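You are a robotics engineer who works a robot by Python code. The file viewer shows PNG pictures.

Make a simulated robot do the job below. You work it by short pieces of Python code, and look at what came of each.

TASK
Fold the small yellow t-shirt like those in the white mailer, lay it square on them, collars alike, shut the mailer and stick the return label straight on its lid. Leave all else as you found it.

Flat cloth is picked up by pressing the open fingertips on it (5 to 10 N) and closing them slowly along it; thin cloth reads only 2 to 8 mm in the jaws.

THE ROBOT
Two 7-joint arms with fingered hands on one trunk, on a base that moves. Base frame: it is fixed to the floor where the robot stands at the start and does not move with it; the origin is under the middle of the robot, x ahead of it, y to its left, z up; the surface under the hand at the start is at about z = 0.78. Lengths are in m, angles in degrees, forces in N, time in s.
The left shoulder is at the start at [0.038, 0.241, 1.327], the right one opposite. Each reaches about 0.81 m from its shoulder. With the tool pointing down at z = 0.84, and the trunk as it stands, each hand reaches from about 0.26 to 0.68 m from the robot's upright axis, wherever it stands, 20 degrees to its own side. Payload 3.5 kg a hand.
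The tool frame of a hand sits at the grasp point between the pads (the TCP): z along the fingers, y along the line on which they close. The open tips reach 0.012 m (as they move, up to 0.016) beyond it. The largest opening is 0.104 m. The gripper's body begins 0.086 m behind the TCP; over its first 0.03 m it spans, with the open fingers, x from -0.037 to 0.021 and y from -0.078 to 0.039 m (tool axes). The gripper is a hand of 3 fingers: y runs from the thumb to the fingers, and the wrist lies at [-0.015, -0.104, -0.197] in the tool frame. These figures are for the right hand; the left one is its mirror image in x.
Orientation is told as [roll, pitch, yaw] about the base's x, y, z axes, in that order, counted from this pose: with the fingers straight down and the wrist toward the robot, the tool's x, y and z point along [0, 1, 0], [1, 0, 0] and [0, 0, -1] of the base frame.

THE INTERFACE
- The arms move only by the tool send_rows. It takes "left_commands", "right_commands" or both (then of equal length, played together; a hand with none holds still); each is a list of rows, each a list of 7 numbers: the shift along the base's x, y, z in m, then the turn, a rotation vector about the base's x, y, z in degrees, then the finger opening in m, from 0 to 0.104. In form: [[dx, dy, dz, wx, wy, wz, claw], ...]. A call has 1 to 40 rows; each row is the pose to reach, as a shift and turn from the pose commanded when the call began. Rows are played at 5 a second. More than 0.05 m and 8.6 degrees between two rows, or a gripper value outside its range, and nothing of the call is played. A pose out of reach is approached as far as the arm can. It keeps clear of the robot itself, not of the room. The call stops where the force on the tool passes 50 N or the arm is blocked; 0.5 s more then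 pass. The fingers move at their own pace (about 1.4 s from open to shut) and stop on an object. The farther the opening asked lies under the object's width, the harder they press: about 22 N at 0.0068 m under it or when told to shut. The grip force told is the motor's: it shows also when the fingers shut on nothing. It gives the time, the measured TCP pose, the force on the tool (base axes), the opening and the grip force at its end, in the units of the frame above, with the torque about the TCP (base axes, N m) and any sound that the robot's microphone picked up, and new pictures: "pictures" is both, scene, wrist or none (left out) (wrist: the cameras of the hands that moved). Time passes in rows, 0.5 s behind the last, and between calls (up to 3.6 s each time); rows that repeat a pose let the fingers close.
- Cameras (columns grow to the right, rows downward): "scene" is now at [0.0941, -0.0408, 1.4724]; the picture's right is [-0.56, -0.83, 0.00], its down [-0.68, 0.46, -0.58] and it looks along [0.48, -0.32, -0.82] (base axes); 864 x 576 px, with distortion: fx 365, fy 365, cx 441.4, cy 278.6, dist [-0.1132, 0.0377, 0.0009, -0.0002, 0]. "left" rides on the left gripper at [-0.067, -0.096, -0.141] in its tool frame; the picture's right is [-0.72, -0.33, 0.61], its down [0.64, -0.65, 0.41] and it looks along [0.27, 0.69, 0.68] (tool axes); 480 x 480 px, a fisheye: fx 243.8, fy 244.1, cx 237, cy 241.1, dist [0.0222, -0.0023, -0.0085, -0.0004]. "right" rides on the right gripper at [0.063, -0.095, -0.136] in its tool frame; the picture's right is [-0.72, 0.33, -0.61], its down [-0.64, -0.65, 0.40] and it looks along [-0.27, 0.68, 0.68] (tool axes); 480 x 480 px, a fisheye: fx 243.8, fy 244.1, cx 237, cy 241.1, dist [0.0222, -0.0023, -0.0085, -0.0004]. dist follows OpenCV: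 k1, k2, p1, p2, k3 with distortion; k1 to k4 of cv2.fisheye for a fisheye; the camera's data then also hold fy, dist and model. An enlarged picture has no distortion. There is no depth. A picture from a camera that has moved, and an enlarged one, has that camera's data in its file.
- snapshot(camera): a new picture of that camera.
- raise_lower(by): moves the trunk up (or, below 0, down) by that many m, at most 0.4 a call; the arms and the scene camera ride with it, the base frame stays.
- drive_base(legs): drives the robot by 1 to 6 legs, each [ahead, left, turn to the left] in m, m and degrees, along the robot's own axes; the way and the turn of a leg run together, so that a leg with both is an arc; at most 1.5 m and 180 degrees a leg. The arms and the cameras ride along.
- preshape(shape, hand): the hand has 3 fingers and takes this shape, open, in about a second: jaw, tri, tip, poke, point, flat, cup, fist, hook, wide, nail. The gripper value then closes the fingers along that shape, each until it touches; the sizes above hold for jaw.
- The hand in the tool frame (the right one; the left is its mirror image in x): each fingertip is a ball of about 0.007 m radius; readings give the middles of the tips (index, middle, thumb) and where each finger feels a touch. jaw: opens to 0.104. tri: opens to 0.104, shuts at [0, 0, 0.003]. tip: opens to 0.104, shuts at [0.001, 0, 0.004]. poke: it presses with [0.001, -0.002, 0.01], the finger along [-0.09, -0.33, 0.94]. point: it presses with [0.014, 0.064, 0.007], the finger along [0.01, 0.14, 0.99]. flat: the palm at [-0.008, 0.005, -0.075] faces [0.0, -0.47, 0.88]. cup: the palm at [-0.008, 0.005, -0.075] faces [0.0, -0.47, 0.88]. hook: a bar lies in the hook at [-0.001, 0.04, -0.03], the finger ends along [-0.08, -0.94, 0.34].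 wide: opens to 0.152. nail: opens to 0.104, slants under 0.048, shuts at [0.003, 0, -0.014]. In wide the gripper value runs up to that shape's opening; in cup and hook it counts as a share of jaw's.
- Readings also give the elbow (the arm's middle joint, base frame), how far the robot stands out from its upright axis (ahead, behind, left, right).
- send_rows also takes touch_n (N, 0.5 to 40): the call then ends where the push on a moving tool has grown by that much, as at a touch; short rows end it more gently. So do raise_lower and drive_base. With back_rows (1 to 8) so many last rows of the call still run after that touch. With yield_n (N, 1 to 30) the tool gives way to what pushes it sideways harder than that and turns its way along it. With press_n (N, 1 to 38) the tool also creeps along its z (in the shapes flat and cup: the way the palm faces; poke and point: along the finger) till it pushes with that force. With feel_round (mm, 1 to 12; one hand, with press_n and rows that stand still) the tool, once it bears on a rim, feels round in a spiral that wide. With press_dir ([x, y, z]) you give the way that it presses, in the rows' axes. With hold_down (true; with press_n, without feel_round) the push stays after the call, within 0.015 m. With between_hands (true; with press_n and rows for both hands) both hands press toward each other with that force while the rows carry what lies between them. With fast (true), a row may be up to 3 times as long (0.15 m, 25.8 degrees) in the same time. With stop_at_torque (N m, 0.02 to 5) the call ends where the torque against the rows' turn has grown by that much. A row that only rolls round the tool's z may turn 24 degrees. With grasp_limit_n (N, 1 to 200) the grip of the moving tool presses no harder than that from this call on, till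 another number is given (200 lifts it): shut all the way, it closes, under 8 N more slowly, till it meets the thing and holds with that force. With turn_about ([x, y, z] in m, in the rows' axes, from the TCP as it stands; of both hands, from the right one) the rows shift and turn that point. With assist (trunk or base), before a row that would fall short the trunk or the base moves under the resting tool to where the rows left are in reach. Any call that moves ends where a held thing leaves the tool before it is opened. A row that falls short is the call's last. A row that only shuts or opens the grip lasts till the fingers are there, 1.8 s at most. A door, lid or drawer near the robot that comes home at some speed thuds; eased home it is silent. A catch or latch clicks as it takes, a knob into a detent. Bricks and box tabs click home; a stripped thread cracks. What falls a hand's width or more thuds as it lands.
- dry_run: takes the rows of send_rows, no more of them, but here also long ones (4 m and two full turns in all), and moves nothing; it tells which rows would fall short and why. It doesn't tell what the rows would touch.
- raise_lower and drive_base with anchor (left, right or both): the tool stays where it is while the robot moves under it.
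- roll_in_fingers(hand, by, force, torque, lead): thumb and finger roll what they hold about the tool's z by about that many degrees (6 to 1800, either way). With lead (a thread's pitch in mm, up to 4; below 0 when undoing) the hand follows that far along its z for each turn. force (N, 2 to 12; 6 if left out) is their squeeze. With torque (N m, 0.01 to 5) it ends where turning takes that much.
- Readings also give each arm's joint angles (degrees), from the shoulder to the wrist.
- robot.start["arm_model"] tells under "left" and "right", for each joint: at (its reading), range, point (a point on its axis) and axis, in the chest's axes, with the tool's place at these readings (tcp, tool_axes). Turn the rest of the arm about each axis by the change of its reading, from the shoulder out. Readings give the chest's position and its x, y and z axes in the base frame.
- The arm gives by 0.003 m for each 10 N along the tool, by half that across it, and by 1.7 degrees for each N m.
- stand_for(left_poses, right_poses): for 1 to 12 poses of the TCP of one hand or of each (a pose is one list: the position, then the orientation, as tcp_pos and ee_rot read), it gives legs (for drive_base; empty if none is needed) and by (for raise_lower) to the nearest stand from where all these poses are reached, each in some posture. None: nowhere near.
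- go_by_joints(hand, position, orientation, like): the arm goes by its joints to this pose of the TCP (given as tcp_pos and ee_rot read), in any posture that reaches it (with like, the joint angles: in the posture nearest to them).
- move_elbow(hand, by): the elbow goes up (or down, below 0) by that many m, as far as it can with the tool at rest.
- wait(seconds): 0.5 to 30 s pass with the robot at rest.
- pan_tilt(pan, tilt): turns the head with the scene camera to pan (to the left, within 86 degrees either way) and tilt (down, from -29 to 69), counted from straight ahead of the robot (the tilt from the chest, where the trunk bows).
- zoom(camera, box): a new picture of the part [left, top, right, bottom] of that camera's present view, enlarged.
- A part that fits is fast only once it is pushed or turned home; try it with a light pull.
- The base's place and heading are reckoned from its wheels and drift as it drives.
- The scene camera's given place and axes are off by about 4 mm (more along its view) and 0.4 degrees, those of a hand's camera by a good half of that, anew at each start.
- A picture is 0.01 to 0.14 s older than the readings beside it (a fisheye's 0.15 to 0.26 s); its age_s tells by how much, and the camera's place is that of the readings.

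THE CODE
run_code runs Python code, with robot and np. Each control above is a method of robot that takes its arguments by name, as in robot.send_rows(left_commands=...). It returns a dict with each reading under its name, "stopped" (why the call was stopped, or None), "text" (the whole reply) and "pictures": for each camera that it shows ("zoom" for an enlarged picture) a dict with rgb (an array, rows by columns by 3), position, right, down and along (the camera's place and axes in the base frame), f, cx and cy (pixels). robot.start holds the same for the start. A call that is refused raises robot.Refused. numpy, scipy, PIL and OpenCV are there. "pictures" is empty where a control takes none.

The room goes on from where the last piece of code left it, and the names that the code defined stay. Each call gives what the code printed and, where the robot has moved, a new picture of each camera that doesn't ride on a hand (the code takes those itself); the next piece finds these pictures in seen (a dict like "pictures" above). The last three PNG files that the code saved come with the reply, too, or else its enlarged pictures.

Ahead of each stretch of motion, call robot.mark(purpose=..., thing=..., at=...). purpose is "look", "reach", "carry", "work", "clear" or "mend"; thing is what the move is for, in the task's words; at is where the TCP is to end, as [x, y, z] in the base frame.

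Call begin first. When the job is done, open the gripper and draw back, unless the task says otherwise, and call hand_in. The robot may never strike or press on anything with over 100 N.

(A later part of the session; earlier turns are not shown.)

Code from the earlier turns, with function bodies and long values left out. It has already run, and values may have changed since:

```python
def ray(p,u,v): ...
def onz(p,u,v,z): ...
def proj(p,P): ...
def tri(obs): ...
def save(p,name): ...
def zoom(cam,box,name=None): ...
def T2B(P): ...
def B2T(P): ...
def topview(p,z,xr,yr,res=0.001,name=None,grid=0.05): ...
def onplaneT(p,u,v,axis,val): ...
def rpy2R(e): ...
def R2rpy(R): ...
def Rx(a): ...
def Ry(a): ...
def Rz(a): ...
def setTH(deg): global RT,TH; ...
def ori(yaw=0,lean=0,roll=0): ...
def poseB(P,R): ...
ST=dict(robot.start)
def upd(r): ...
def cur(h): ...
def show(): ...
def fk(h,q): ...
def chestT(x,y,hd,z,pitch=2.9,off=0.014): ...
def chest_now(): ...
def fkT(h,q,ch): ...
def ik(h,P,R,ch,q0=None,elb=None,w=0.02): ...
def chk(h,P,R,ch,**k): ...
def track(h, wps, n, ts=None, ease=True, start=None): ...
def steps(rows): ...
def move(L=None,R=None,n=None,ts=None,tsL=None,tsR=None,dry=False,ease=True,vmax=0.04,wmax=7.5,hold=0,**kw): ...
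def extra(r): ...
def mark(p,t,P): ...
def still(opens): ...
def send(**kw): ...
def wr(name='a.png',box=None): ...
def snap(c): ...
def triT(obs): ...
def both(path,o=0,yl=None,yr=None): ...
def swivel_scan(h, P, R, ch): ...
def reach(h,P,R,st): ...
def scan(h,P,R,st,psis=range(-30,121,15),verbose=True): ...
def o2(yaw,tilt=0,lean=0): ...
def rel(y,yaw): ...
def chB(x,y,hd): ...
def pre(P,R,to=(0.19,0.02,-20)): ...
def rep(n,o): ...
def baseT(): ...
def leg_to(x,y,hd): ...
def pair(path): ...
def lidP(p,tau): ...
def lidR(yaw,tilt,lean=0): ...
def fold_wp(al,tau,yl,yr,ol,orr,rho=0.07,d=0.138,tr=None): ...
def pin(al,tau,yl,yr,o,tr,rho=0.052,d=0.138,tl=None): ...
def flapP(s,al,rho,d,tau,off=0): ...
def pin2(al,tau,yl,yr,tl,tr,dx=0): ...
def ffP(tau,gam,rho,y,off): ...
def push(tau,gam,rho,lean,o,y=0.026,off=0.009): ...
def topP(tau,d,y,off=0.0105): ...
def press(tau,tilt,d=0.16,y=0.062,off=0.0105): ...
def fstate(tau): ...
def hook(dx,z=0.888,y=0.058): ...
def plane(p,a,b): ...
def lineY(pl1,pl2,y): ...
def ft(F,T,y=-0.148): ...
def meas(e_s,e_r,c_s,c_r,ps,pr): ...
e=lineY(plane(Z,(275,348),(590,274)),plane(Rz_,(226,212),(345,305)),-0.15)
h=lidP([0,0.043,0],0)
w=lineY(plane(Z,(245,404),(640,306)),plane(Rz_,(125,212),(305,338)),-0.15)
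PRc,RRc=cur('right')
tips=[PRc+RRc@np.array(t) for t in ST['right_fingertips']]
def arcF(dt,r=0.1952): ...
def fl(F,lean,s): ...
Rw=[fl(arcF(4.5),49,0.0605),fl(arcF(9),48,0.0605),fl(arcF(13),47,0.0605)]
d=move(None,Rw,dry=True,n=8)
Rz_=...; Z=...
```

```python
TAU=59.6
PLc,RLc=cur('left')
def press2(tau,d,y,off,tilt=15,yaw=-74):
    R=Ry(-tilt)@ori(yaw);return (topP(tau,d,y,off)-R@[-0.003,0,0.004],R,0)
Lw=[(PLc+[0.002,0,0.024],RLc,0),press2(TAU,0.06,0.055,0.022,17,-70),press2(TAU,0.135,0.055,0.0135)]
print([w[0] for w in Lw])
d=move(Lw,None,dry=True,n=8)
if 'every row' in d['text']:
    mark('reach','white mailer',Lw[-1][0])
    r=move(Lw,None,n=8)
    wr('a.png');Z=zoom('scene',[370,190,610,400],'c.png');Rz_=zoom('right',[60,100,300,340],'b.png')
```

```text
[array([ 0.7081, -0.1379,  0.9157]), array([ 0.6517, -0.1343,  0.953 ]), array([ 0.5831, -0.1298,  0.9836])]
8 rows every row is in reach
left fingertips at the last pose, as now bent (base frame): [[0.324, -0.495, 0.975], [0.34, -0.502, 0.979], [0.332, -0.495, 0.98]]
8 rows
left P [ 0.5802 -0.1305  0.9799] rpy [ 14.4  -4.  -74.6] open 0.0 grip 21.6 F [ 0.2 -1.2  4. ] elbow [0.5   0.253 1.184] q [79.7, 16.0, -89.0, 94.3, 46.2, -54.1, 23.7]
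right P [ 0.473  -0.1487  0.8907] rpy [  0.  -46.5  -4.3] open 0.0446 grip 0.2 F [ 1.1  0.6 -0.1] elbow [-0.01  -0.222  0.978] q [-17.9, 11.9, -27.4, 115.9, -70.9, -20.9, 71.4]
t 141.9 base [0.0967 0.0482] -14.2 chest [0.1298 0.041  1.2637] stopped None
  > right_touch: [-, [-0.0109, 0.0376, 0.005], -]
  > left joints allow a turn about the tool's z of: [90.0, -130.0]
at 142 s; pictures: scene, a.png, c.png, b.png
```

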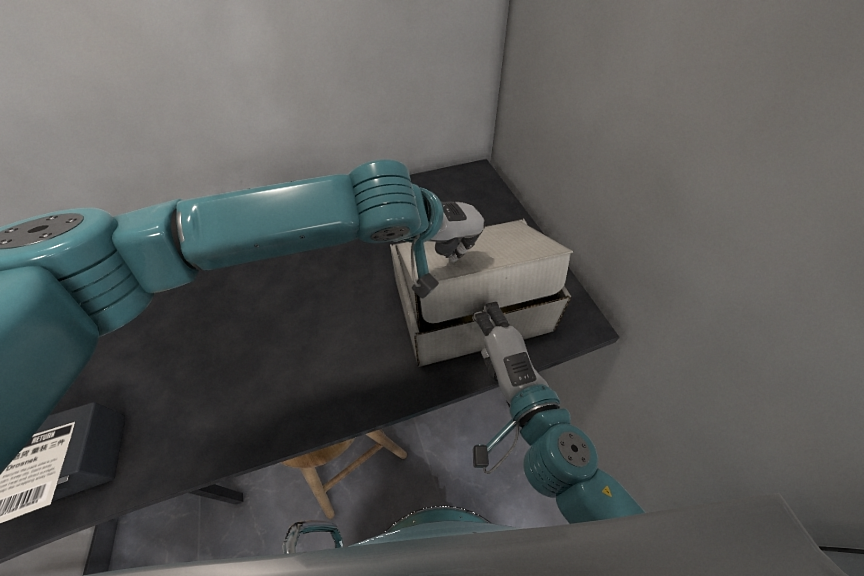

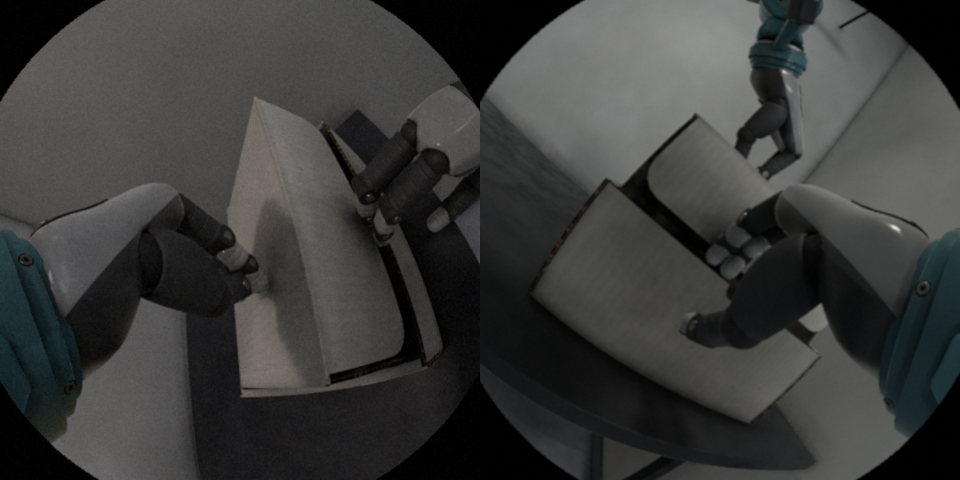

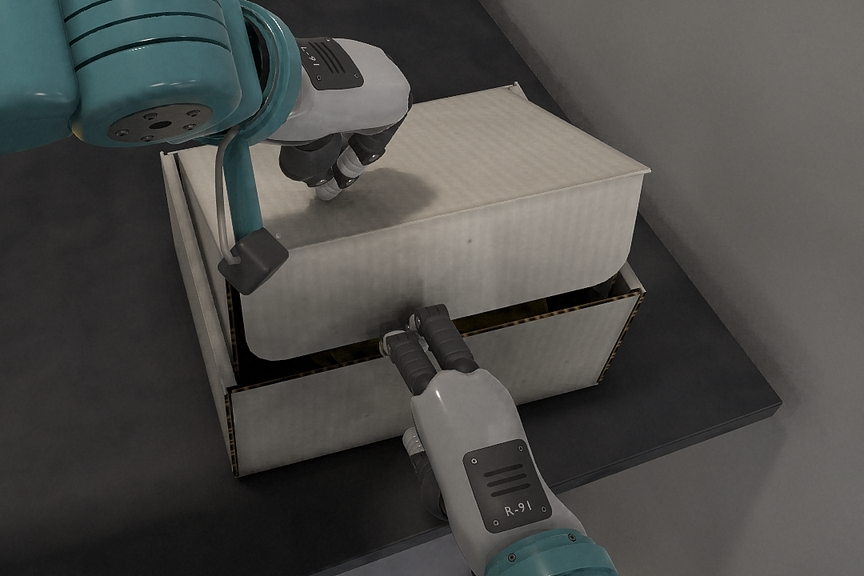

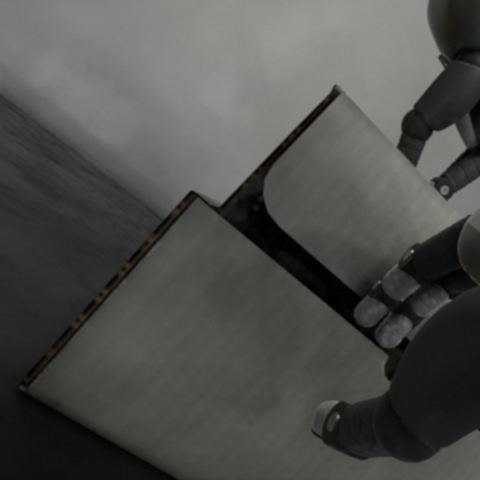

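```python
FLb=onplaneT(Z,238,477,2,0.778);FRb=onplaneT(Z,597,384,2,0.778);print(FLb,FRb)
e=lineY(plane(Z,(280,361),(598,285)),plane(Rz_,(272,218),(355,291)),-0.15)
w=lineY(plane(Z,(238,391),(635,292)),plane(Rz_,(205,203),(350,325)),-0.15)
c=lineY(plane(Z,(290,252),(640,173)),plane(Rz_,(346,93),(450,210)),-0.15)
print('edge',e,'wall outer',w,'crease',c)
hx=w[0]+0.2015
print('tau',np.degrees(np.arctan2(hx-c[0],c[2]-0.899)),'edge radius',np.hypot(hx-e[0],e[2]-0.899))
PRc,RRc=cur('right');tips=[PRc+RRc@np.array(t) for t in ST['right_fingertips']];print(tips)
PLc,RLc=cur('left');print([PLc+RLc@np.array(t) for t in ST['left_fingertips']])
```

```text
[ 0.5055 -0.0453  0.778 ] [ 0.488  -0.3196  0.778 ]
edge [ 0.5021 -0.15    0.9134] wall outer [ 0.4985 -0.15    0.8977] crease [ 0.523  -0.15    0.9899]
tau 62.80887995591734 edge radius 0.1984680147501951
[array([ 0.4971, -0.1448,  0.9091]), array([ 0.4958, -0.1618,  0.9082]), array([ 0.4543, -0.1468,  0.8664])]
[array([ 0.5751, -0.1304,  0.9777]), array([ 0.5927, -0.132 ,  0.9793]), array([ 0.5836, -0.1324,  0.9818])]
at 142 s; pictures: none, as the robot has not moved
```

```python
Lw=[(PLc+[-0.004,0,-0.0055],RLc,0),(PLc+[-0.008,0,-0.009],RLc,0),(PLc+[-0.012,0,-0.016],RLc,0),(PLc+[-0.017,0,-0.028],RLc,0)]
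Rw=[(PRc+[0.001,0,0.003],RRc,0.0465),(PRc+[0.0075,0,0.004],RRc,0.0465),(PRc+[0.0075,0,0.003],RRc,0.0465),(PRc+[0.004,0,0.003],RRc,0.0465)]
mark('work','white mailer',Lw[-1][0])
r=move(Lw,Rw,n=11,ts=[0.2,0.5,0.75,1],ease=False)
wr('a.png');Z=zoom('scene',[370,190,610,400],'c.png');Rz_=zoom('right',[60,100,300,340],'b.png')
```

```text
11 rows
left P [ 0.5654 -0.1307  0.9542] rpy [ 14.6  -4.2 -74.5] open 0.0 grip 21.8 F [ 3.7 -0.3  8.8] elbow [0.497 0.252 1.17 ] q [76.9, 15.7, -91.2, 95.4, 40.9, -53.3, 27.5]
right P [ 0.476  -0.1476  0.8921] rpy [  0.  -46.5  -4.3] open 0.0469 grip 0.0 F [-2.9  1.1 -2.2] elbow [-0.008 -0.222  0.977] q [-17.3, 11.7, -27.6, 115.7, -69.9, -21.2, 70.5]
t 144.7 base [0.0967 0.0482] -14.2 chest [0.1297 0.0413 1.2643] stopped None
  > right_touch: [-, [-0.0107, 0.0484, -0.0019], -]
  > left joints allow a turn about the tool's z of: [100.0, -110.0]
  > right joints allow a turn about the tool's z of: [20.0, -200.0]
at 145 s; pictures: scene, a.png, c.png, b.png
```

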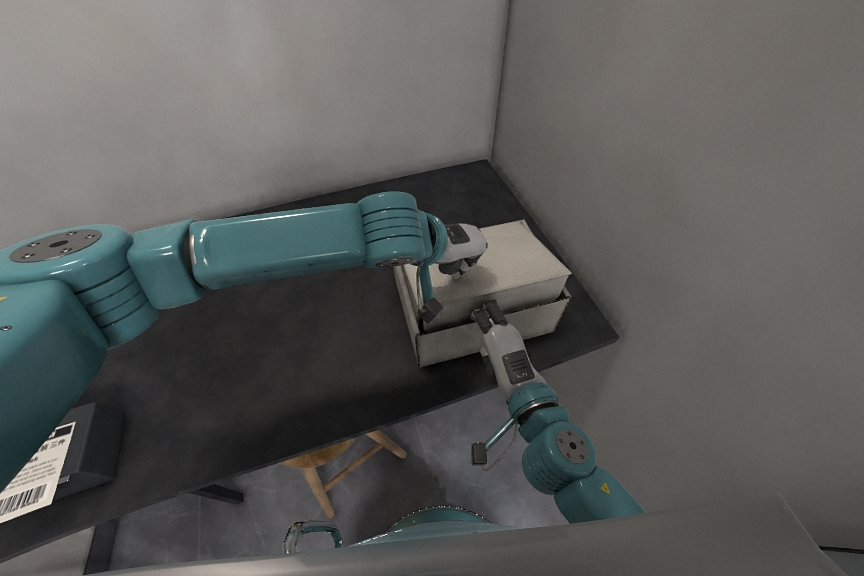

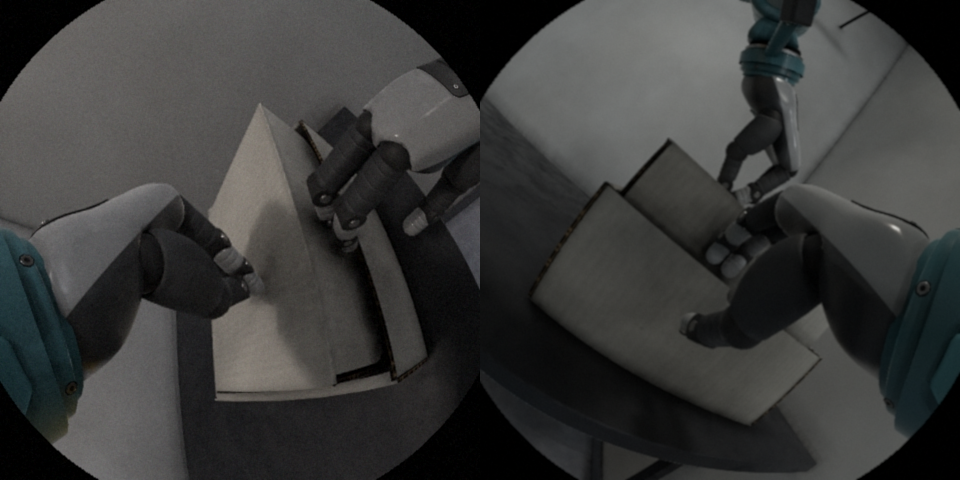

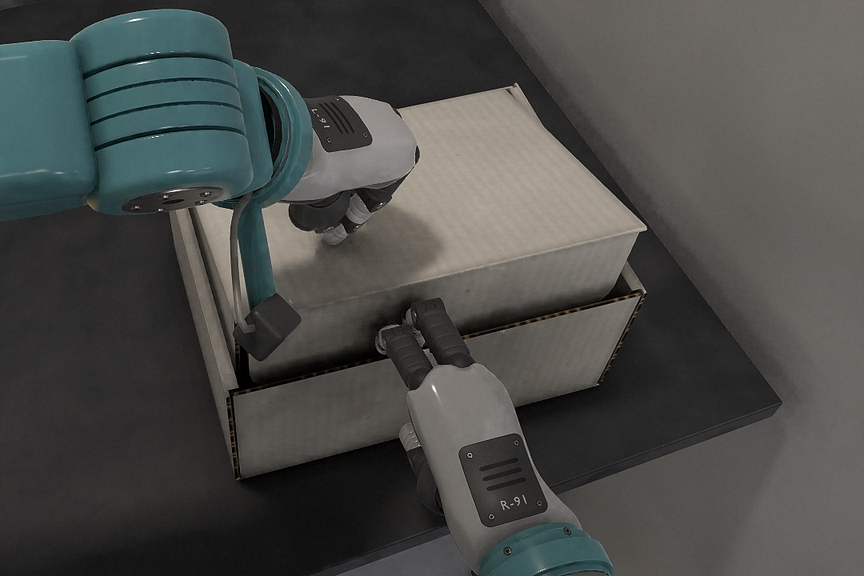

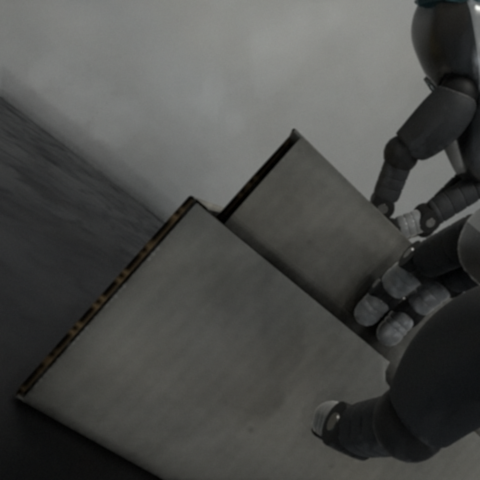

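```python
PLc,RLc=cur('left');PRc,RRc=cur('right')
BOX={'o':np.array([0.697,-0.194,0.899]),'yaw':-3.7}
def arcL(tau):
    h=np.array([0.7005,0,0.899]);v=PLc-h;v[1]=0
    p=h+Ry(-(tau-73))@v;p[1]=PLc[1];return p
Lw=[(PLc+[0,0,-0.001],RLc,0),(arcL(80),RLc,0),(arcL(88),RLc,0)]
Rw=[(PRc+[-0.022,0,0.006],RRc,0.0465),(PRc+[-0.045,-0.01,0.02],RRc,0.04),(PRc+[-0.055,-0.03,0.045],lidR(0,0,38),0.03)]
print([w[0] for w in Lw])
d=move(Lw,Rw,dry=True,n=11,ts=[0.25,0.6,1])
if 'every row' in d['text']:
    mark('work','white mailer',Lw[-1][0])
    r=move(Lw,Rw,n=11,ts=[0.25,0.6,1])
    wr('a.png');Z=zoom('scene',[370,190,610,400],'c.png');Rz_=zoom('right',[60,100,340,380],'b.png')
```

```text
[array([ 0.5654, -0.1307,  0.9532]), array([ 0.5596, -0.1307,  0.9373]), array([ 0.5557, -0.1307,  0.9173])]
11 rows every row is in reach
left fingertips at the last pose, as now bent (base frame): [[0.31, -0.472, 0.913], [0.321, -0.486, 0.914], [0.314, -0.48, 0.917]]
right fingertips at the last pose, as now bent (base frame): [[0.206, -0.435, 0.953], [0.194, -0.447, 0.953], [0.169, -0.404, 0.917]]
11 rows
left P [ 0.5535 -0.1302  0.9151] rpy [ 14.4  -4.  -74.6] open 0.0 grip 22.1 F [-0.5 -1.5  5.1] elbow [0.487 0.25  1.146] q [72.1, 14.9, -92.8, 93.9, 35.2, -51.2, 29.3]
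right P [ 0.4222 -0.1781  0.9379] rpy [ -0.4 -37.7  -3.2] open 0.0304 grip 0.0 F [1.4 0.5 0.4] elbow [-0.028 -0.311  1.009] q [-19.1, 30.5, -31.2, 137.1, -41.3, -41.2, 53.4]
t 147.4 base [0.0967 0.0482] -14.2 chest [0.1298 0.0413 1.2649] stopped None
  > left joints allow a turn about the tool's z of: [100.0, -110.0]
  > right joints allow a turn about the tool's z of: [30.0, -280.0]
at 147 s; pictures: scene, a.png, c.png, b.png
```

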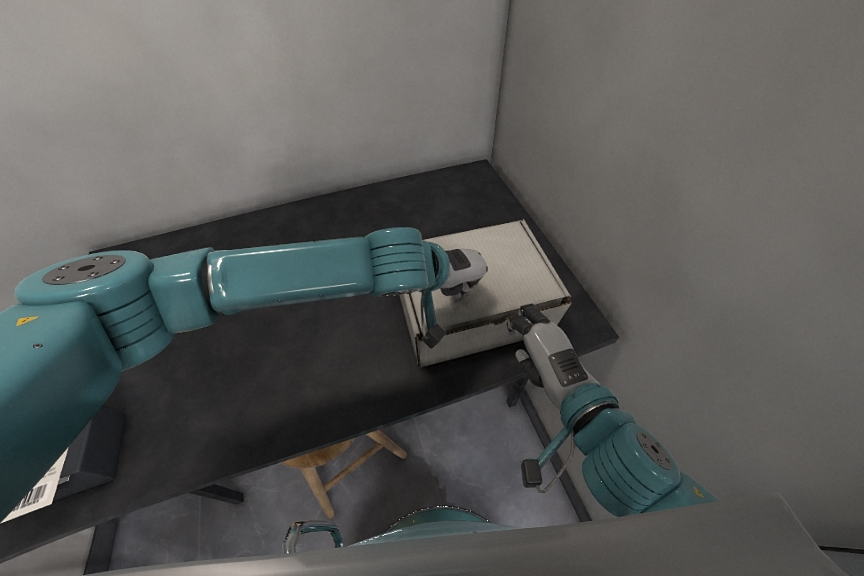

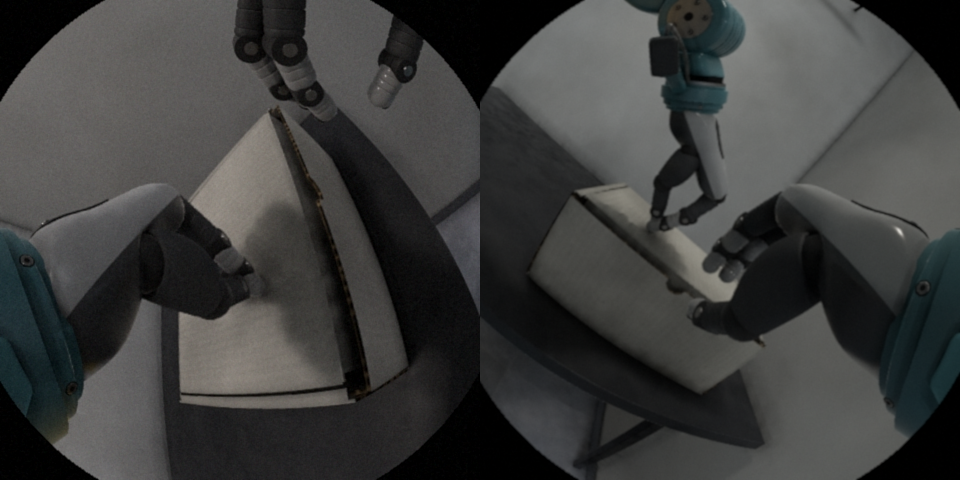

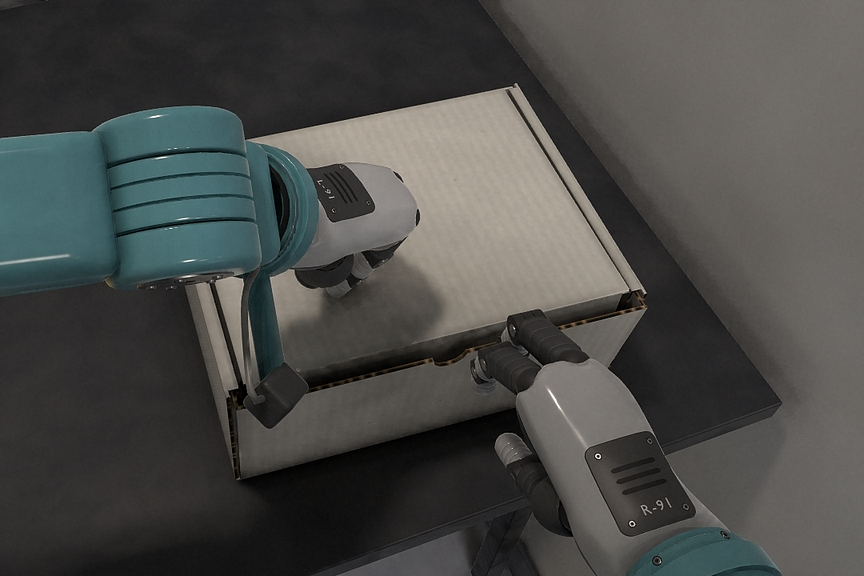

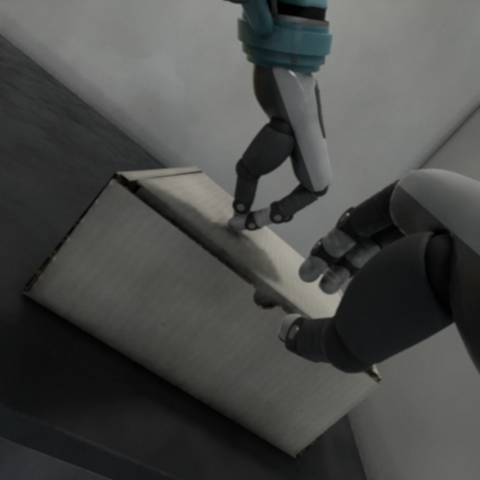

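```python
PLc,RLc=cur('left')
mark('work','white mailer',PLc+[0,0,-0.008])
r=move([(PLc+[0,0,-0.010],RLc,0)],None,n=6,ease=False,touch_n=5)
wr('a.png');Z=zoom('scene',[370,190,610,400],'c.png');Rz_=zoom('right',[60,130,300,370],'b.png')
```

```text
6 rows
left P [ 0.5538 -0.1305  0.9053] rpy [ 14.4  -4.  -74.6] open 0.0 grip 22.3 F [0.1 0.4 2.8] elbow [0.484 0.249 1.141] q [71.0, 14.6, -93.0, 92.7, 34.1, -50.3, 29.2]
right P [ 0.4223 -0.1782  0.938 ] rpy [ -0.3 -37.7  -3.3] open 0.03 grip 0.1 F [2.1 0.3 0.5] elbow [-0.028 -0.311  1.009] q [-19.1, 30.4, -31.2, 137.1, -41.4, -41.2, 53.5]
t 148.9 base [0.0967 0.0482] -14.2 chest [0.1298 0.0412 1.2649] stopped None
  > left joints allow a turn about the tool's z of: [100.0, -90.0]
at 149 s; pictures: scene, a.png, c.png, b.png
```

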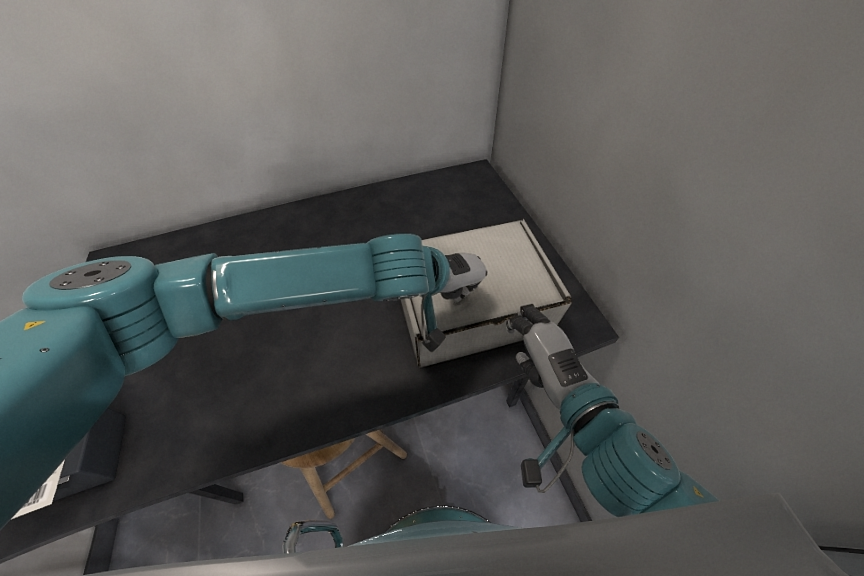

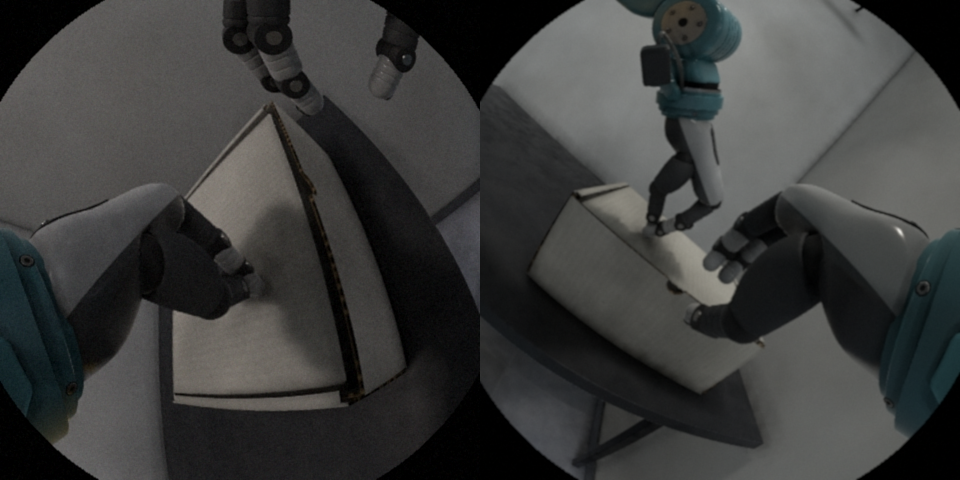

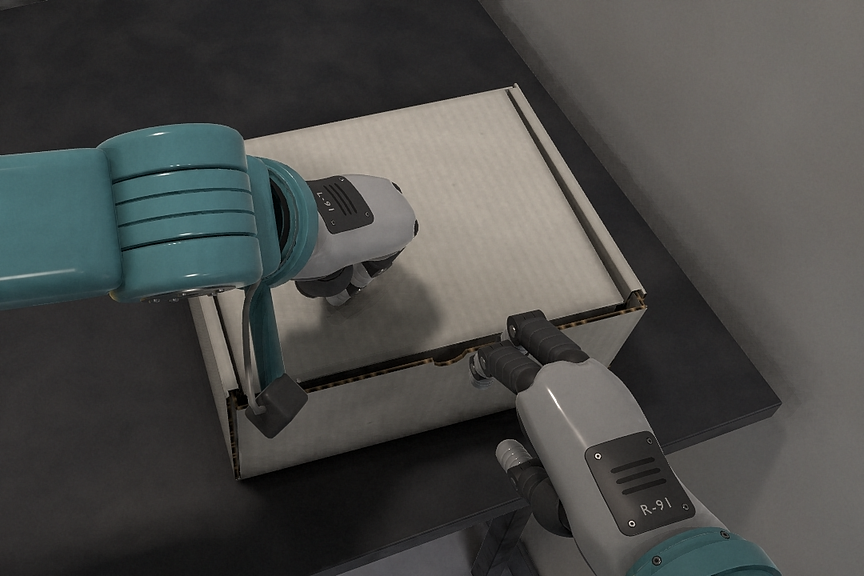

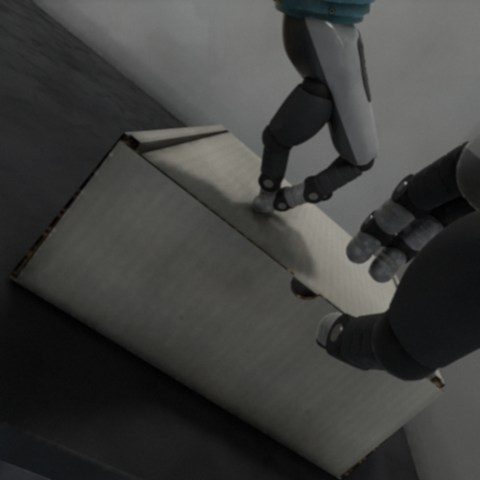

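```python
PLc,RLc=cur('left')
Lw=[(PLc+[0,0.003,0.04],RLc,0.005),([0.55,0.04,0.99],Ry(-15)@ori(-45),0.025),([0.56,0.22,0.97],ori(-10,25),0.035)]
d=move(Lw,None,dry=True)
if 'every row' in d['text']:
    mark('reach','return label',[0.56,0.22,0.97])
    r=move(Lw,None)
    Z=zoom('scene',[370,190,610,400],'c.png');Rz_=zoom('right',[60,130,300,370],'b.png')
    r=upd(robot.pan_tilt(pan=30,tilt=56))
```

```text
15 rows every row is in reach
left fingertips at the last pose, as now bent (base frame): [[0.554, -0.227, 0.968], [0.571, -0.223, 0.968], [0.562, -0.225, 0.972]]
15 rows
left P [0.5598 0.2201 0.9692] rpy [ -0.  -25.   -9.8] open 0.0347 grip 0.0 F [ 2.4  0.4 -4.4] elbow [0.346 0.529 1.189] q [46.3, 75.7, -83.5, 143.0, -15.1, -71.3, 96.4]
right P [ 0.4224 -0.1783  0.938 ] rpy [ -0.3 -37.7  -3.3] open 0.03 grip 0.1 F [ 2.3  0.4 -0.3] elbow [-0.028 -0.311  1.009] q [-19.1, 30.4, -31.2, 137.0, -41.4, -41.1, 53.5]
t 152.4 base [0.0967 0.0482] -14.2 chest [0.1298 0.041  1.2651] stopped None
  > left joints allow a turn about the tool's z of: [50.0, -50.0]
at 154 s; pictures: scene, c.png, b.png
```

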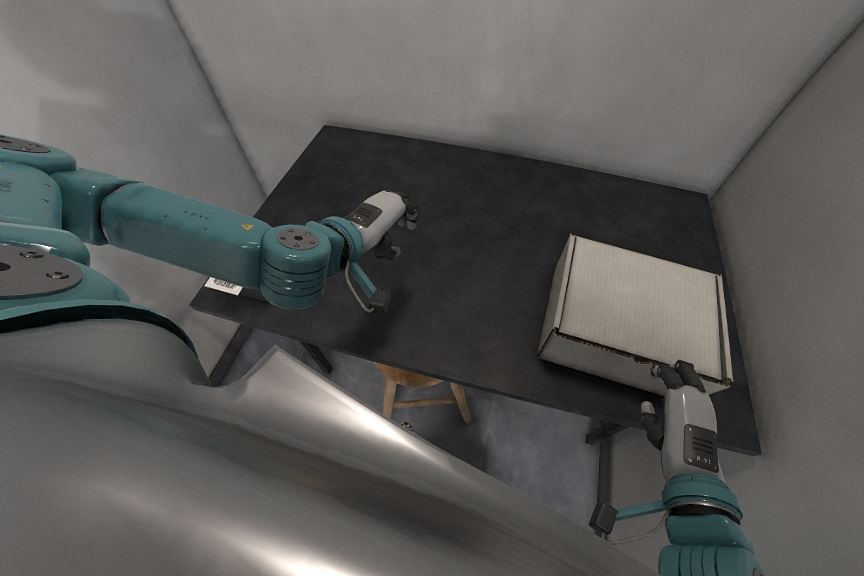

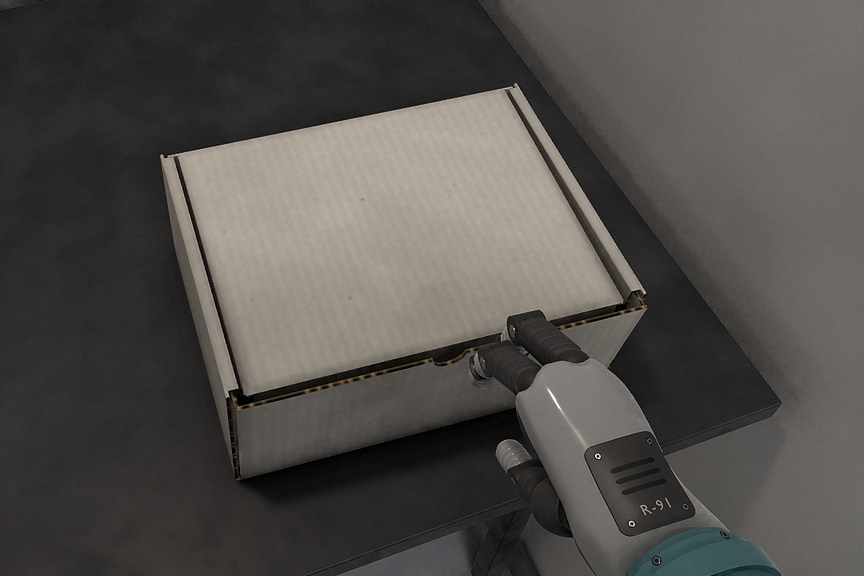

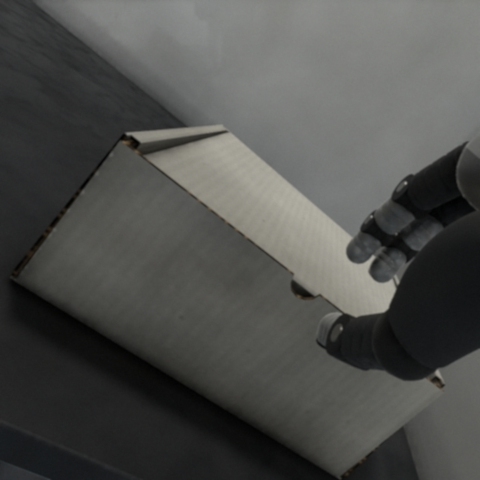

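```python
ZBOX=zoom('scene',[525,215,755,410],'c.png')
Zl=zoom('scene',[180,250,280,320],'b.png');wr('a.png')
for n,p in dict(BLo=(167,72),).items(): pass
ch=chest_now()
for yaw,lean in[(15,65),(22,65),(22,58)]:
    scan('left',[0.452,0.53,0.858],ori(yaw,lean),ch,psis=range(-30,106,15))
```

```text
left [0.452 0.53  0.858] d 0.47 wrist [0.23 0.49 0.85] psi [-30, -15, 0, 15, 30, 45, 60, 75, 90, 105]
     psi 15 elbow [0.16 0.24 0.97] q [  -3.  -12.   84.   84.  121.  -65. -118.]
left [0.452 0.53  0.858] d 0.46 wrist [0.24 0.46 0.85] psi [-30, -15, 0, 15, 30, 45, 60, 75, 90, 105]
     psi 15 elbow [0.15 0.22 0.97] q [ -4. -16.  81.  87. -53.  56.  56.]
left [0.452 0.53  0.858] d 0.43 wrist [0.24 0.46 0.87] psi [-30, -15, 0, 15, 30, 45, 60, 75, 90, 105]
     psi 15 elbow [0.15 0.21 0.97] q [  -5.  -18.   81.   95.  116.  -50. -114.]
at 154 s; pictures: c.png, b.png, a.png
```

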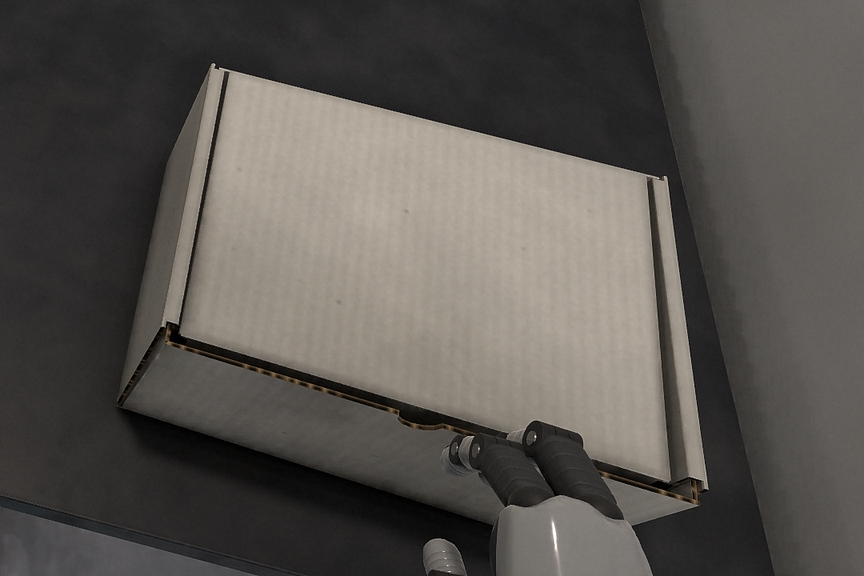

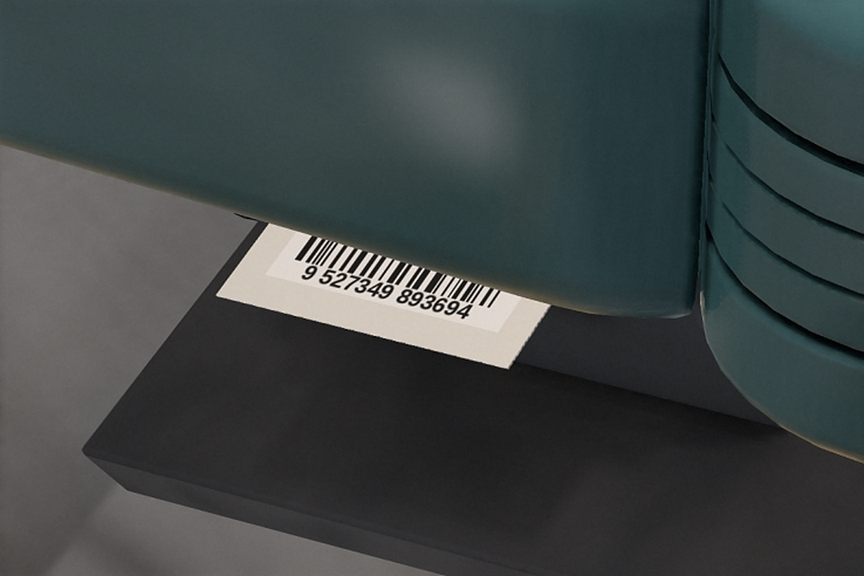

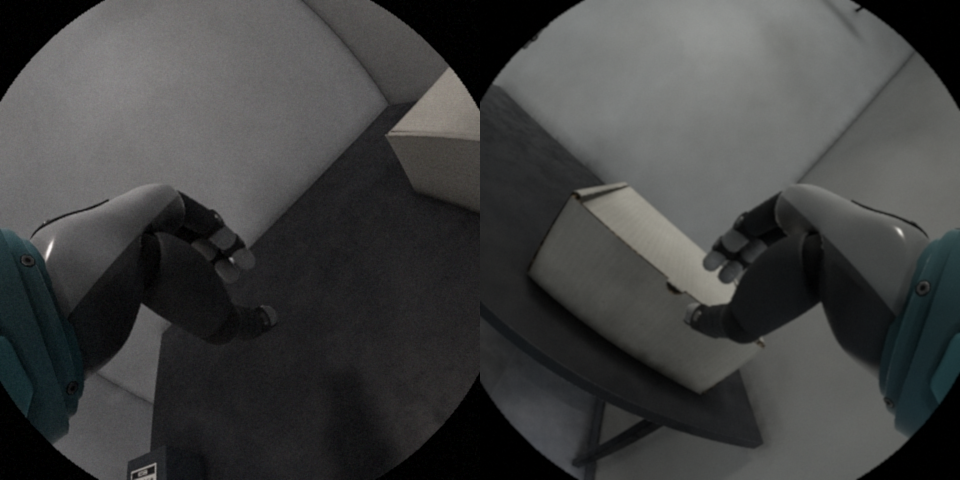

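```python
print('label near',onplaneT(Zl,216,296,2,0.858),onplaneT(Zl,509,369,2,0.858),'table corner',onplaneT(Zl,83,453,2,0.778))
RP=ori(21,68)
Lw=[([0.50,0.34,0.915],ori(5,48),0.035),([0.425,0.46,0.872],ori(18,64),0.035),([0.398,0.512,0.858],RP,0.035)]
d=move(Lw,None,dry=True)
ch=chest_now();q=np.array(ST['left_joint angles'])
for w in Lw: q=chk('left',w[0],w[1],ch,q0=q)
if 'every row' in d['text']:
    mark('reach','return label',Lw[-1][0])
    r=move(Lw[:2],None,vmax=0.035,ease=False)
    wr('a.png')
```

```text
label near [0.436  0.5792 0.858 ] [0.4372 0.503  0.858 ] table corner [0.418  0.6577 0.778 ]
11 rows every row is in reach
left fingertips at the last pose, as now bent (base frame): [[0.65, 0.088, 0.879], [0.657, 0.104, 0.879], [0.635, 0.101, 0.834]]
left [0.5   0.34  0.915] err 0.000 0.0 q [  24.   75. -100.  127.  -65.  -98.  129.] elbow [0.31 0.54 1.16] wrist [0.28 0.34 0.97]
left [0.425 0.46  0.872] err 0.000 0.0 q [ -18.   64.  -66.   99.  -78. -112.  147.] elbow [0.22 0.53 1.11] wrist [0.21 0.41 0.86]
left [0.398 0.512 0.858] err 0.000 0.0 q [ -28.   58.  -55.   86.  -80. -112.  158.] elbow [0.19 0.53 1.1 ] wrist [0.19 0.45 0.84]
10 rows
left P [0.425  0.4598 0.8722] rpy [ -0.2 -64.1  18.4] open 0.035 grip 0.1 F [ 4.5  0.8 -6.4] elbow [0.236 0.531 1.112] q [-12.0, 64.5, -74.2, 99.1, -75.4, -115.3, 148.0]
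right P [ 0.4223 -0.1782  0.9381] rpy [ -0.3 -37.7  -3.3] open 0.03 grip 0.1 F [2.  0.8 0.2] elbow [-0.027 -0.312  1.008] q [-19.1, 30.5, -31.2, 137.2, -41.3, -41.3, 53.4]
t 156.5 base [0.0967 0.0482] -14.2 chest [0.1298 0.0412 1.2643] stopped None
  > left joints allow a turn about the tool's z of: [290.0, -40.0]
at 157 s; pictures: scene, a.png
```

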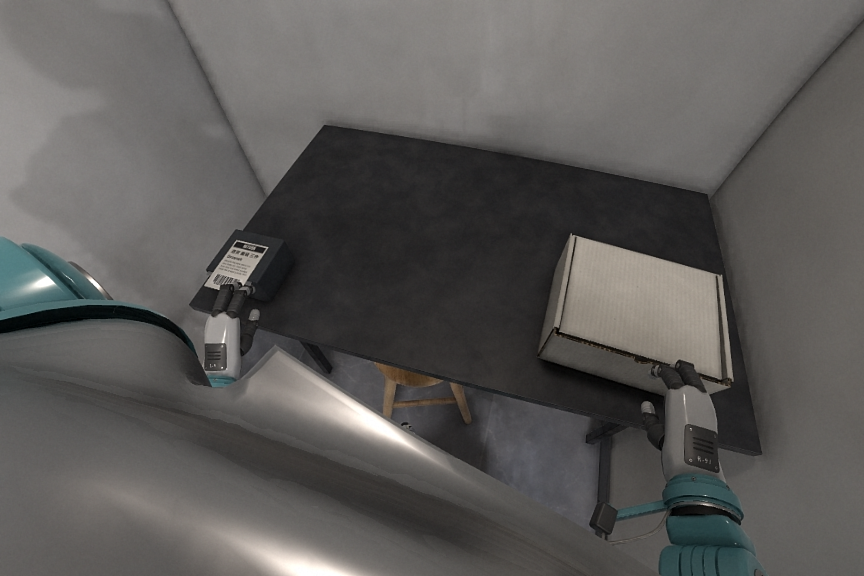

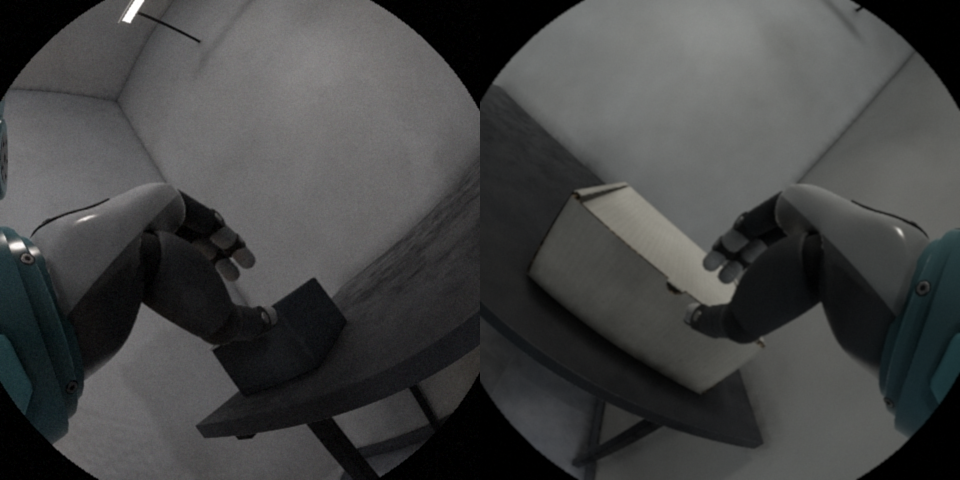

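```python
Lz=zoom('left',[200,250,330,380],'a.png');Zl2=zoom('scene',[190,220,300,310],'b.png')
print(proj(Lz,T2B([[0.437,0.503,0.858],[0.436,0.579,0.858],[0.55,0.505,0.858],[0.472,0.49,0.856]])))
```

```text
[[128.1129 241.2289]
 [ -5.7818 347.3214]
 [309.2051 125.1392]
 [231.6074 179.4176]]
at 157 s; pictures: a.png, b.png
```

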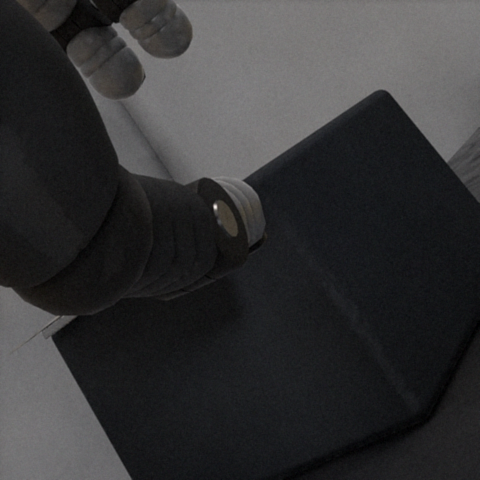

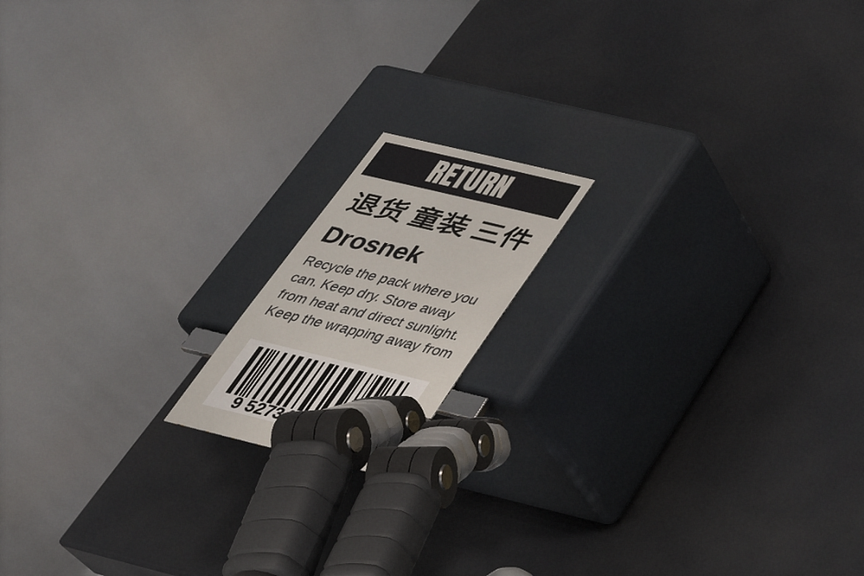

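```python
LAB0=[onplaneT(Zl2,u,v,2,0.8575) for u,v in[(383,132),(595,180),(164,420)]];print(LAB0,'bar',onplaneT(Zl2,478,420,2,0.855),onplaneT(Zl2,182,345,2,0.855))
Lw=[([0.428,0.497,0.860],ori(20,67),0.033),([0.450,0.534,0.8575],RP,0.03)]
d=move(Lw,None,dry=True,n=7)
if 'every row' in d['text']:
    mark('reach','return label',Lw[-1][0])
    r=move(Lw,None,n=7)
    Lz=zoom('left',[190,220,330,360],'a.png');Zl2=zoom('scene',[180,220,300,320],'b.png')
```

```text
[array([0.5504, 0.5825, 0.8575]), array([0.5514, 0.5062, 0.8575]), array([0.4364, 0.5799, 0.8575])] bar [0.4627 0.493  0.855 ] [0.4621 0.5943 0.855 ]
7 rows every row is in reach
left fingertips at the last pose, as now bent (base frame): [[0.703, 0.068, 0.878], [0.71, 0.084, 0.879], [0.688, 0.081, 0.833]]
7 rows
left P [0.4505 0.5341 0.8574] rpy [ -0.3 -68.   20.9] open 0.0317 grip 0.1 F [ 4.3  0.4 -5.9] elbow [0.199 0.529 1.105] q [-26.3, 59.4, -47.4, 82.7, -79.3, -102.6, 159.9]
right P [ 0.4224 -0.1782  0.9381] rpy [ -0.3 -37.7  -3.3] open 0.03 grip 0.1 F [ 1.8  1.4 -0.2] elbow [-0.027 -0.312  1.008] q [-19.1, 30.5, -31.2, 137.3, -41.2, -41.3, 53.4]
t 158.5 base [0.0967 0.0482] -14.2 chest [0.13   0.0411 1.264 ] stopped None
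  > left joints allow a turn about the tool's z of: [210.0, -20.0]
at 158 s; pictures: scene, a.png, b.png
```

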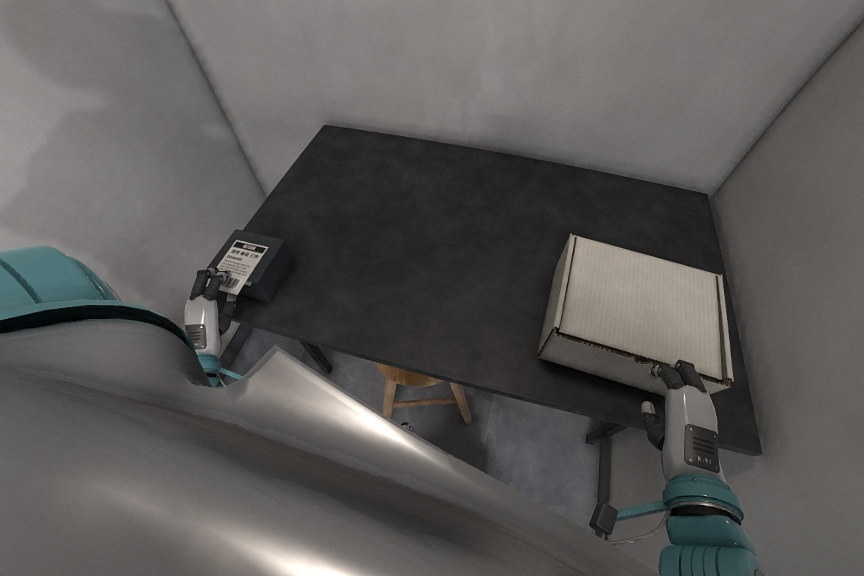

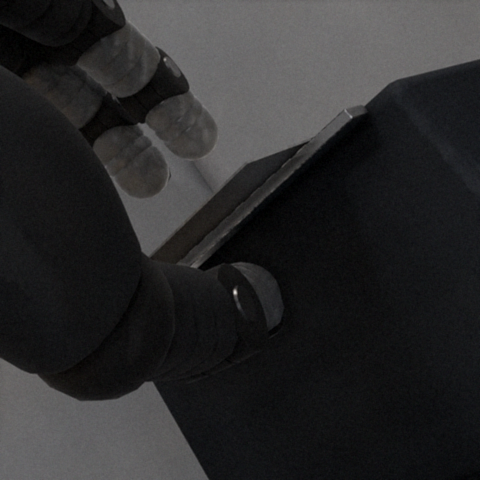

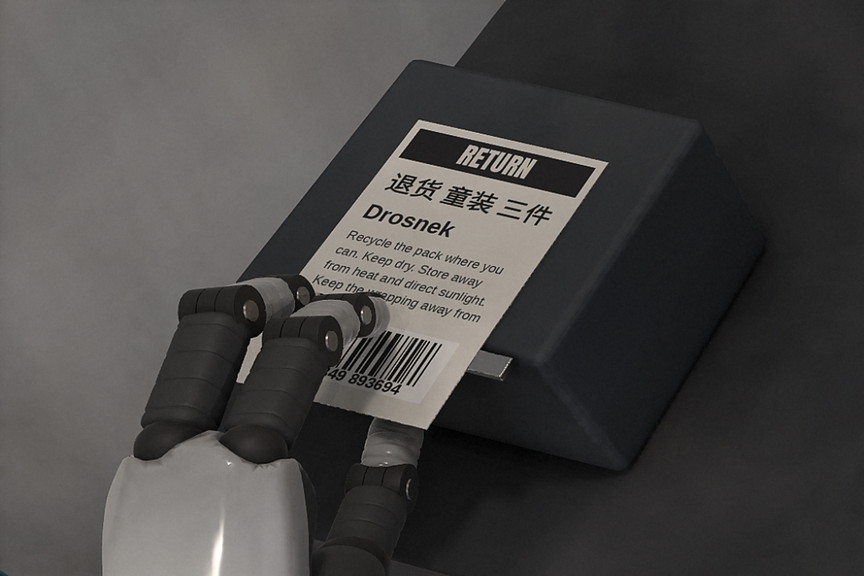

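```python
mark('work','return label',cur('left')[0])
r=send(left_commands=still([0.02,0.012,0.006,0,0]),grasp_limit_n=12)
print(ST['left_fingertips'])
Lz=zoom('left',[190,220,330,360],'a.png');Zl2=zoom('scene',[180,220,300,320],'b.png')
```

```text
left P [0.4503 0.5337 0.8577] rpy [ -0.4 -68.1  20.9] open 0.0076 grip 12.0 F [ 4.3  0.6 -5.2] elbow [0.199 0.529 1.105] q [-26.3, 59.4, -47.4, 82.7, -79.3, -102.7, 159.9]
right P [ 0.4224 -0.1783  0.9379] rpy [ -0.3 -37.7  -3.3] open 0.03 grip 0.1 F [ 2.4  0.7 -0.4] elbow [-0.027 -0.312  1.008] q [-19.1, 30.5, -31.2, 137.3, -41.3, -41.3, 53.4]
t 161.4 base [0.0967 0.0482] -14.2 chest [0.13   0.0409 1.264 ] stopped None
  > left_mean force: [3.51, -2.36, -6.21]
  > left_touch: [[-0.005, 0.0023, 0.0037], [0.0102, 0.0021, 0.004], [-0.0011, -0.0005, -0.0003]]
  > right_mean force: [1.82, -0.71, -0.13]
  > left joints allow a turn about the tool's z of: [210.0, -20.0]
[[-0.0057, 0.0069, 0.0024], [0.011, 0.0071, 0.0023], [0.0001, -0.0057, 0.0008]]
at 161 s; pictures: scene, a.png, b.png
```

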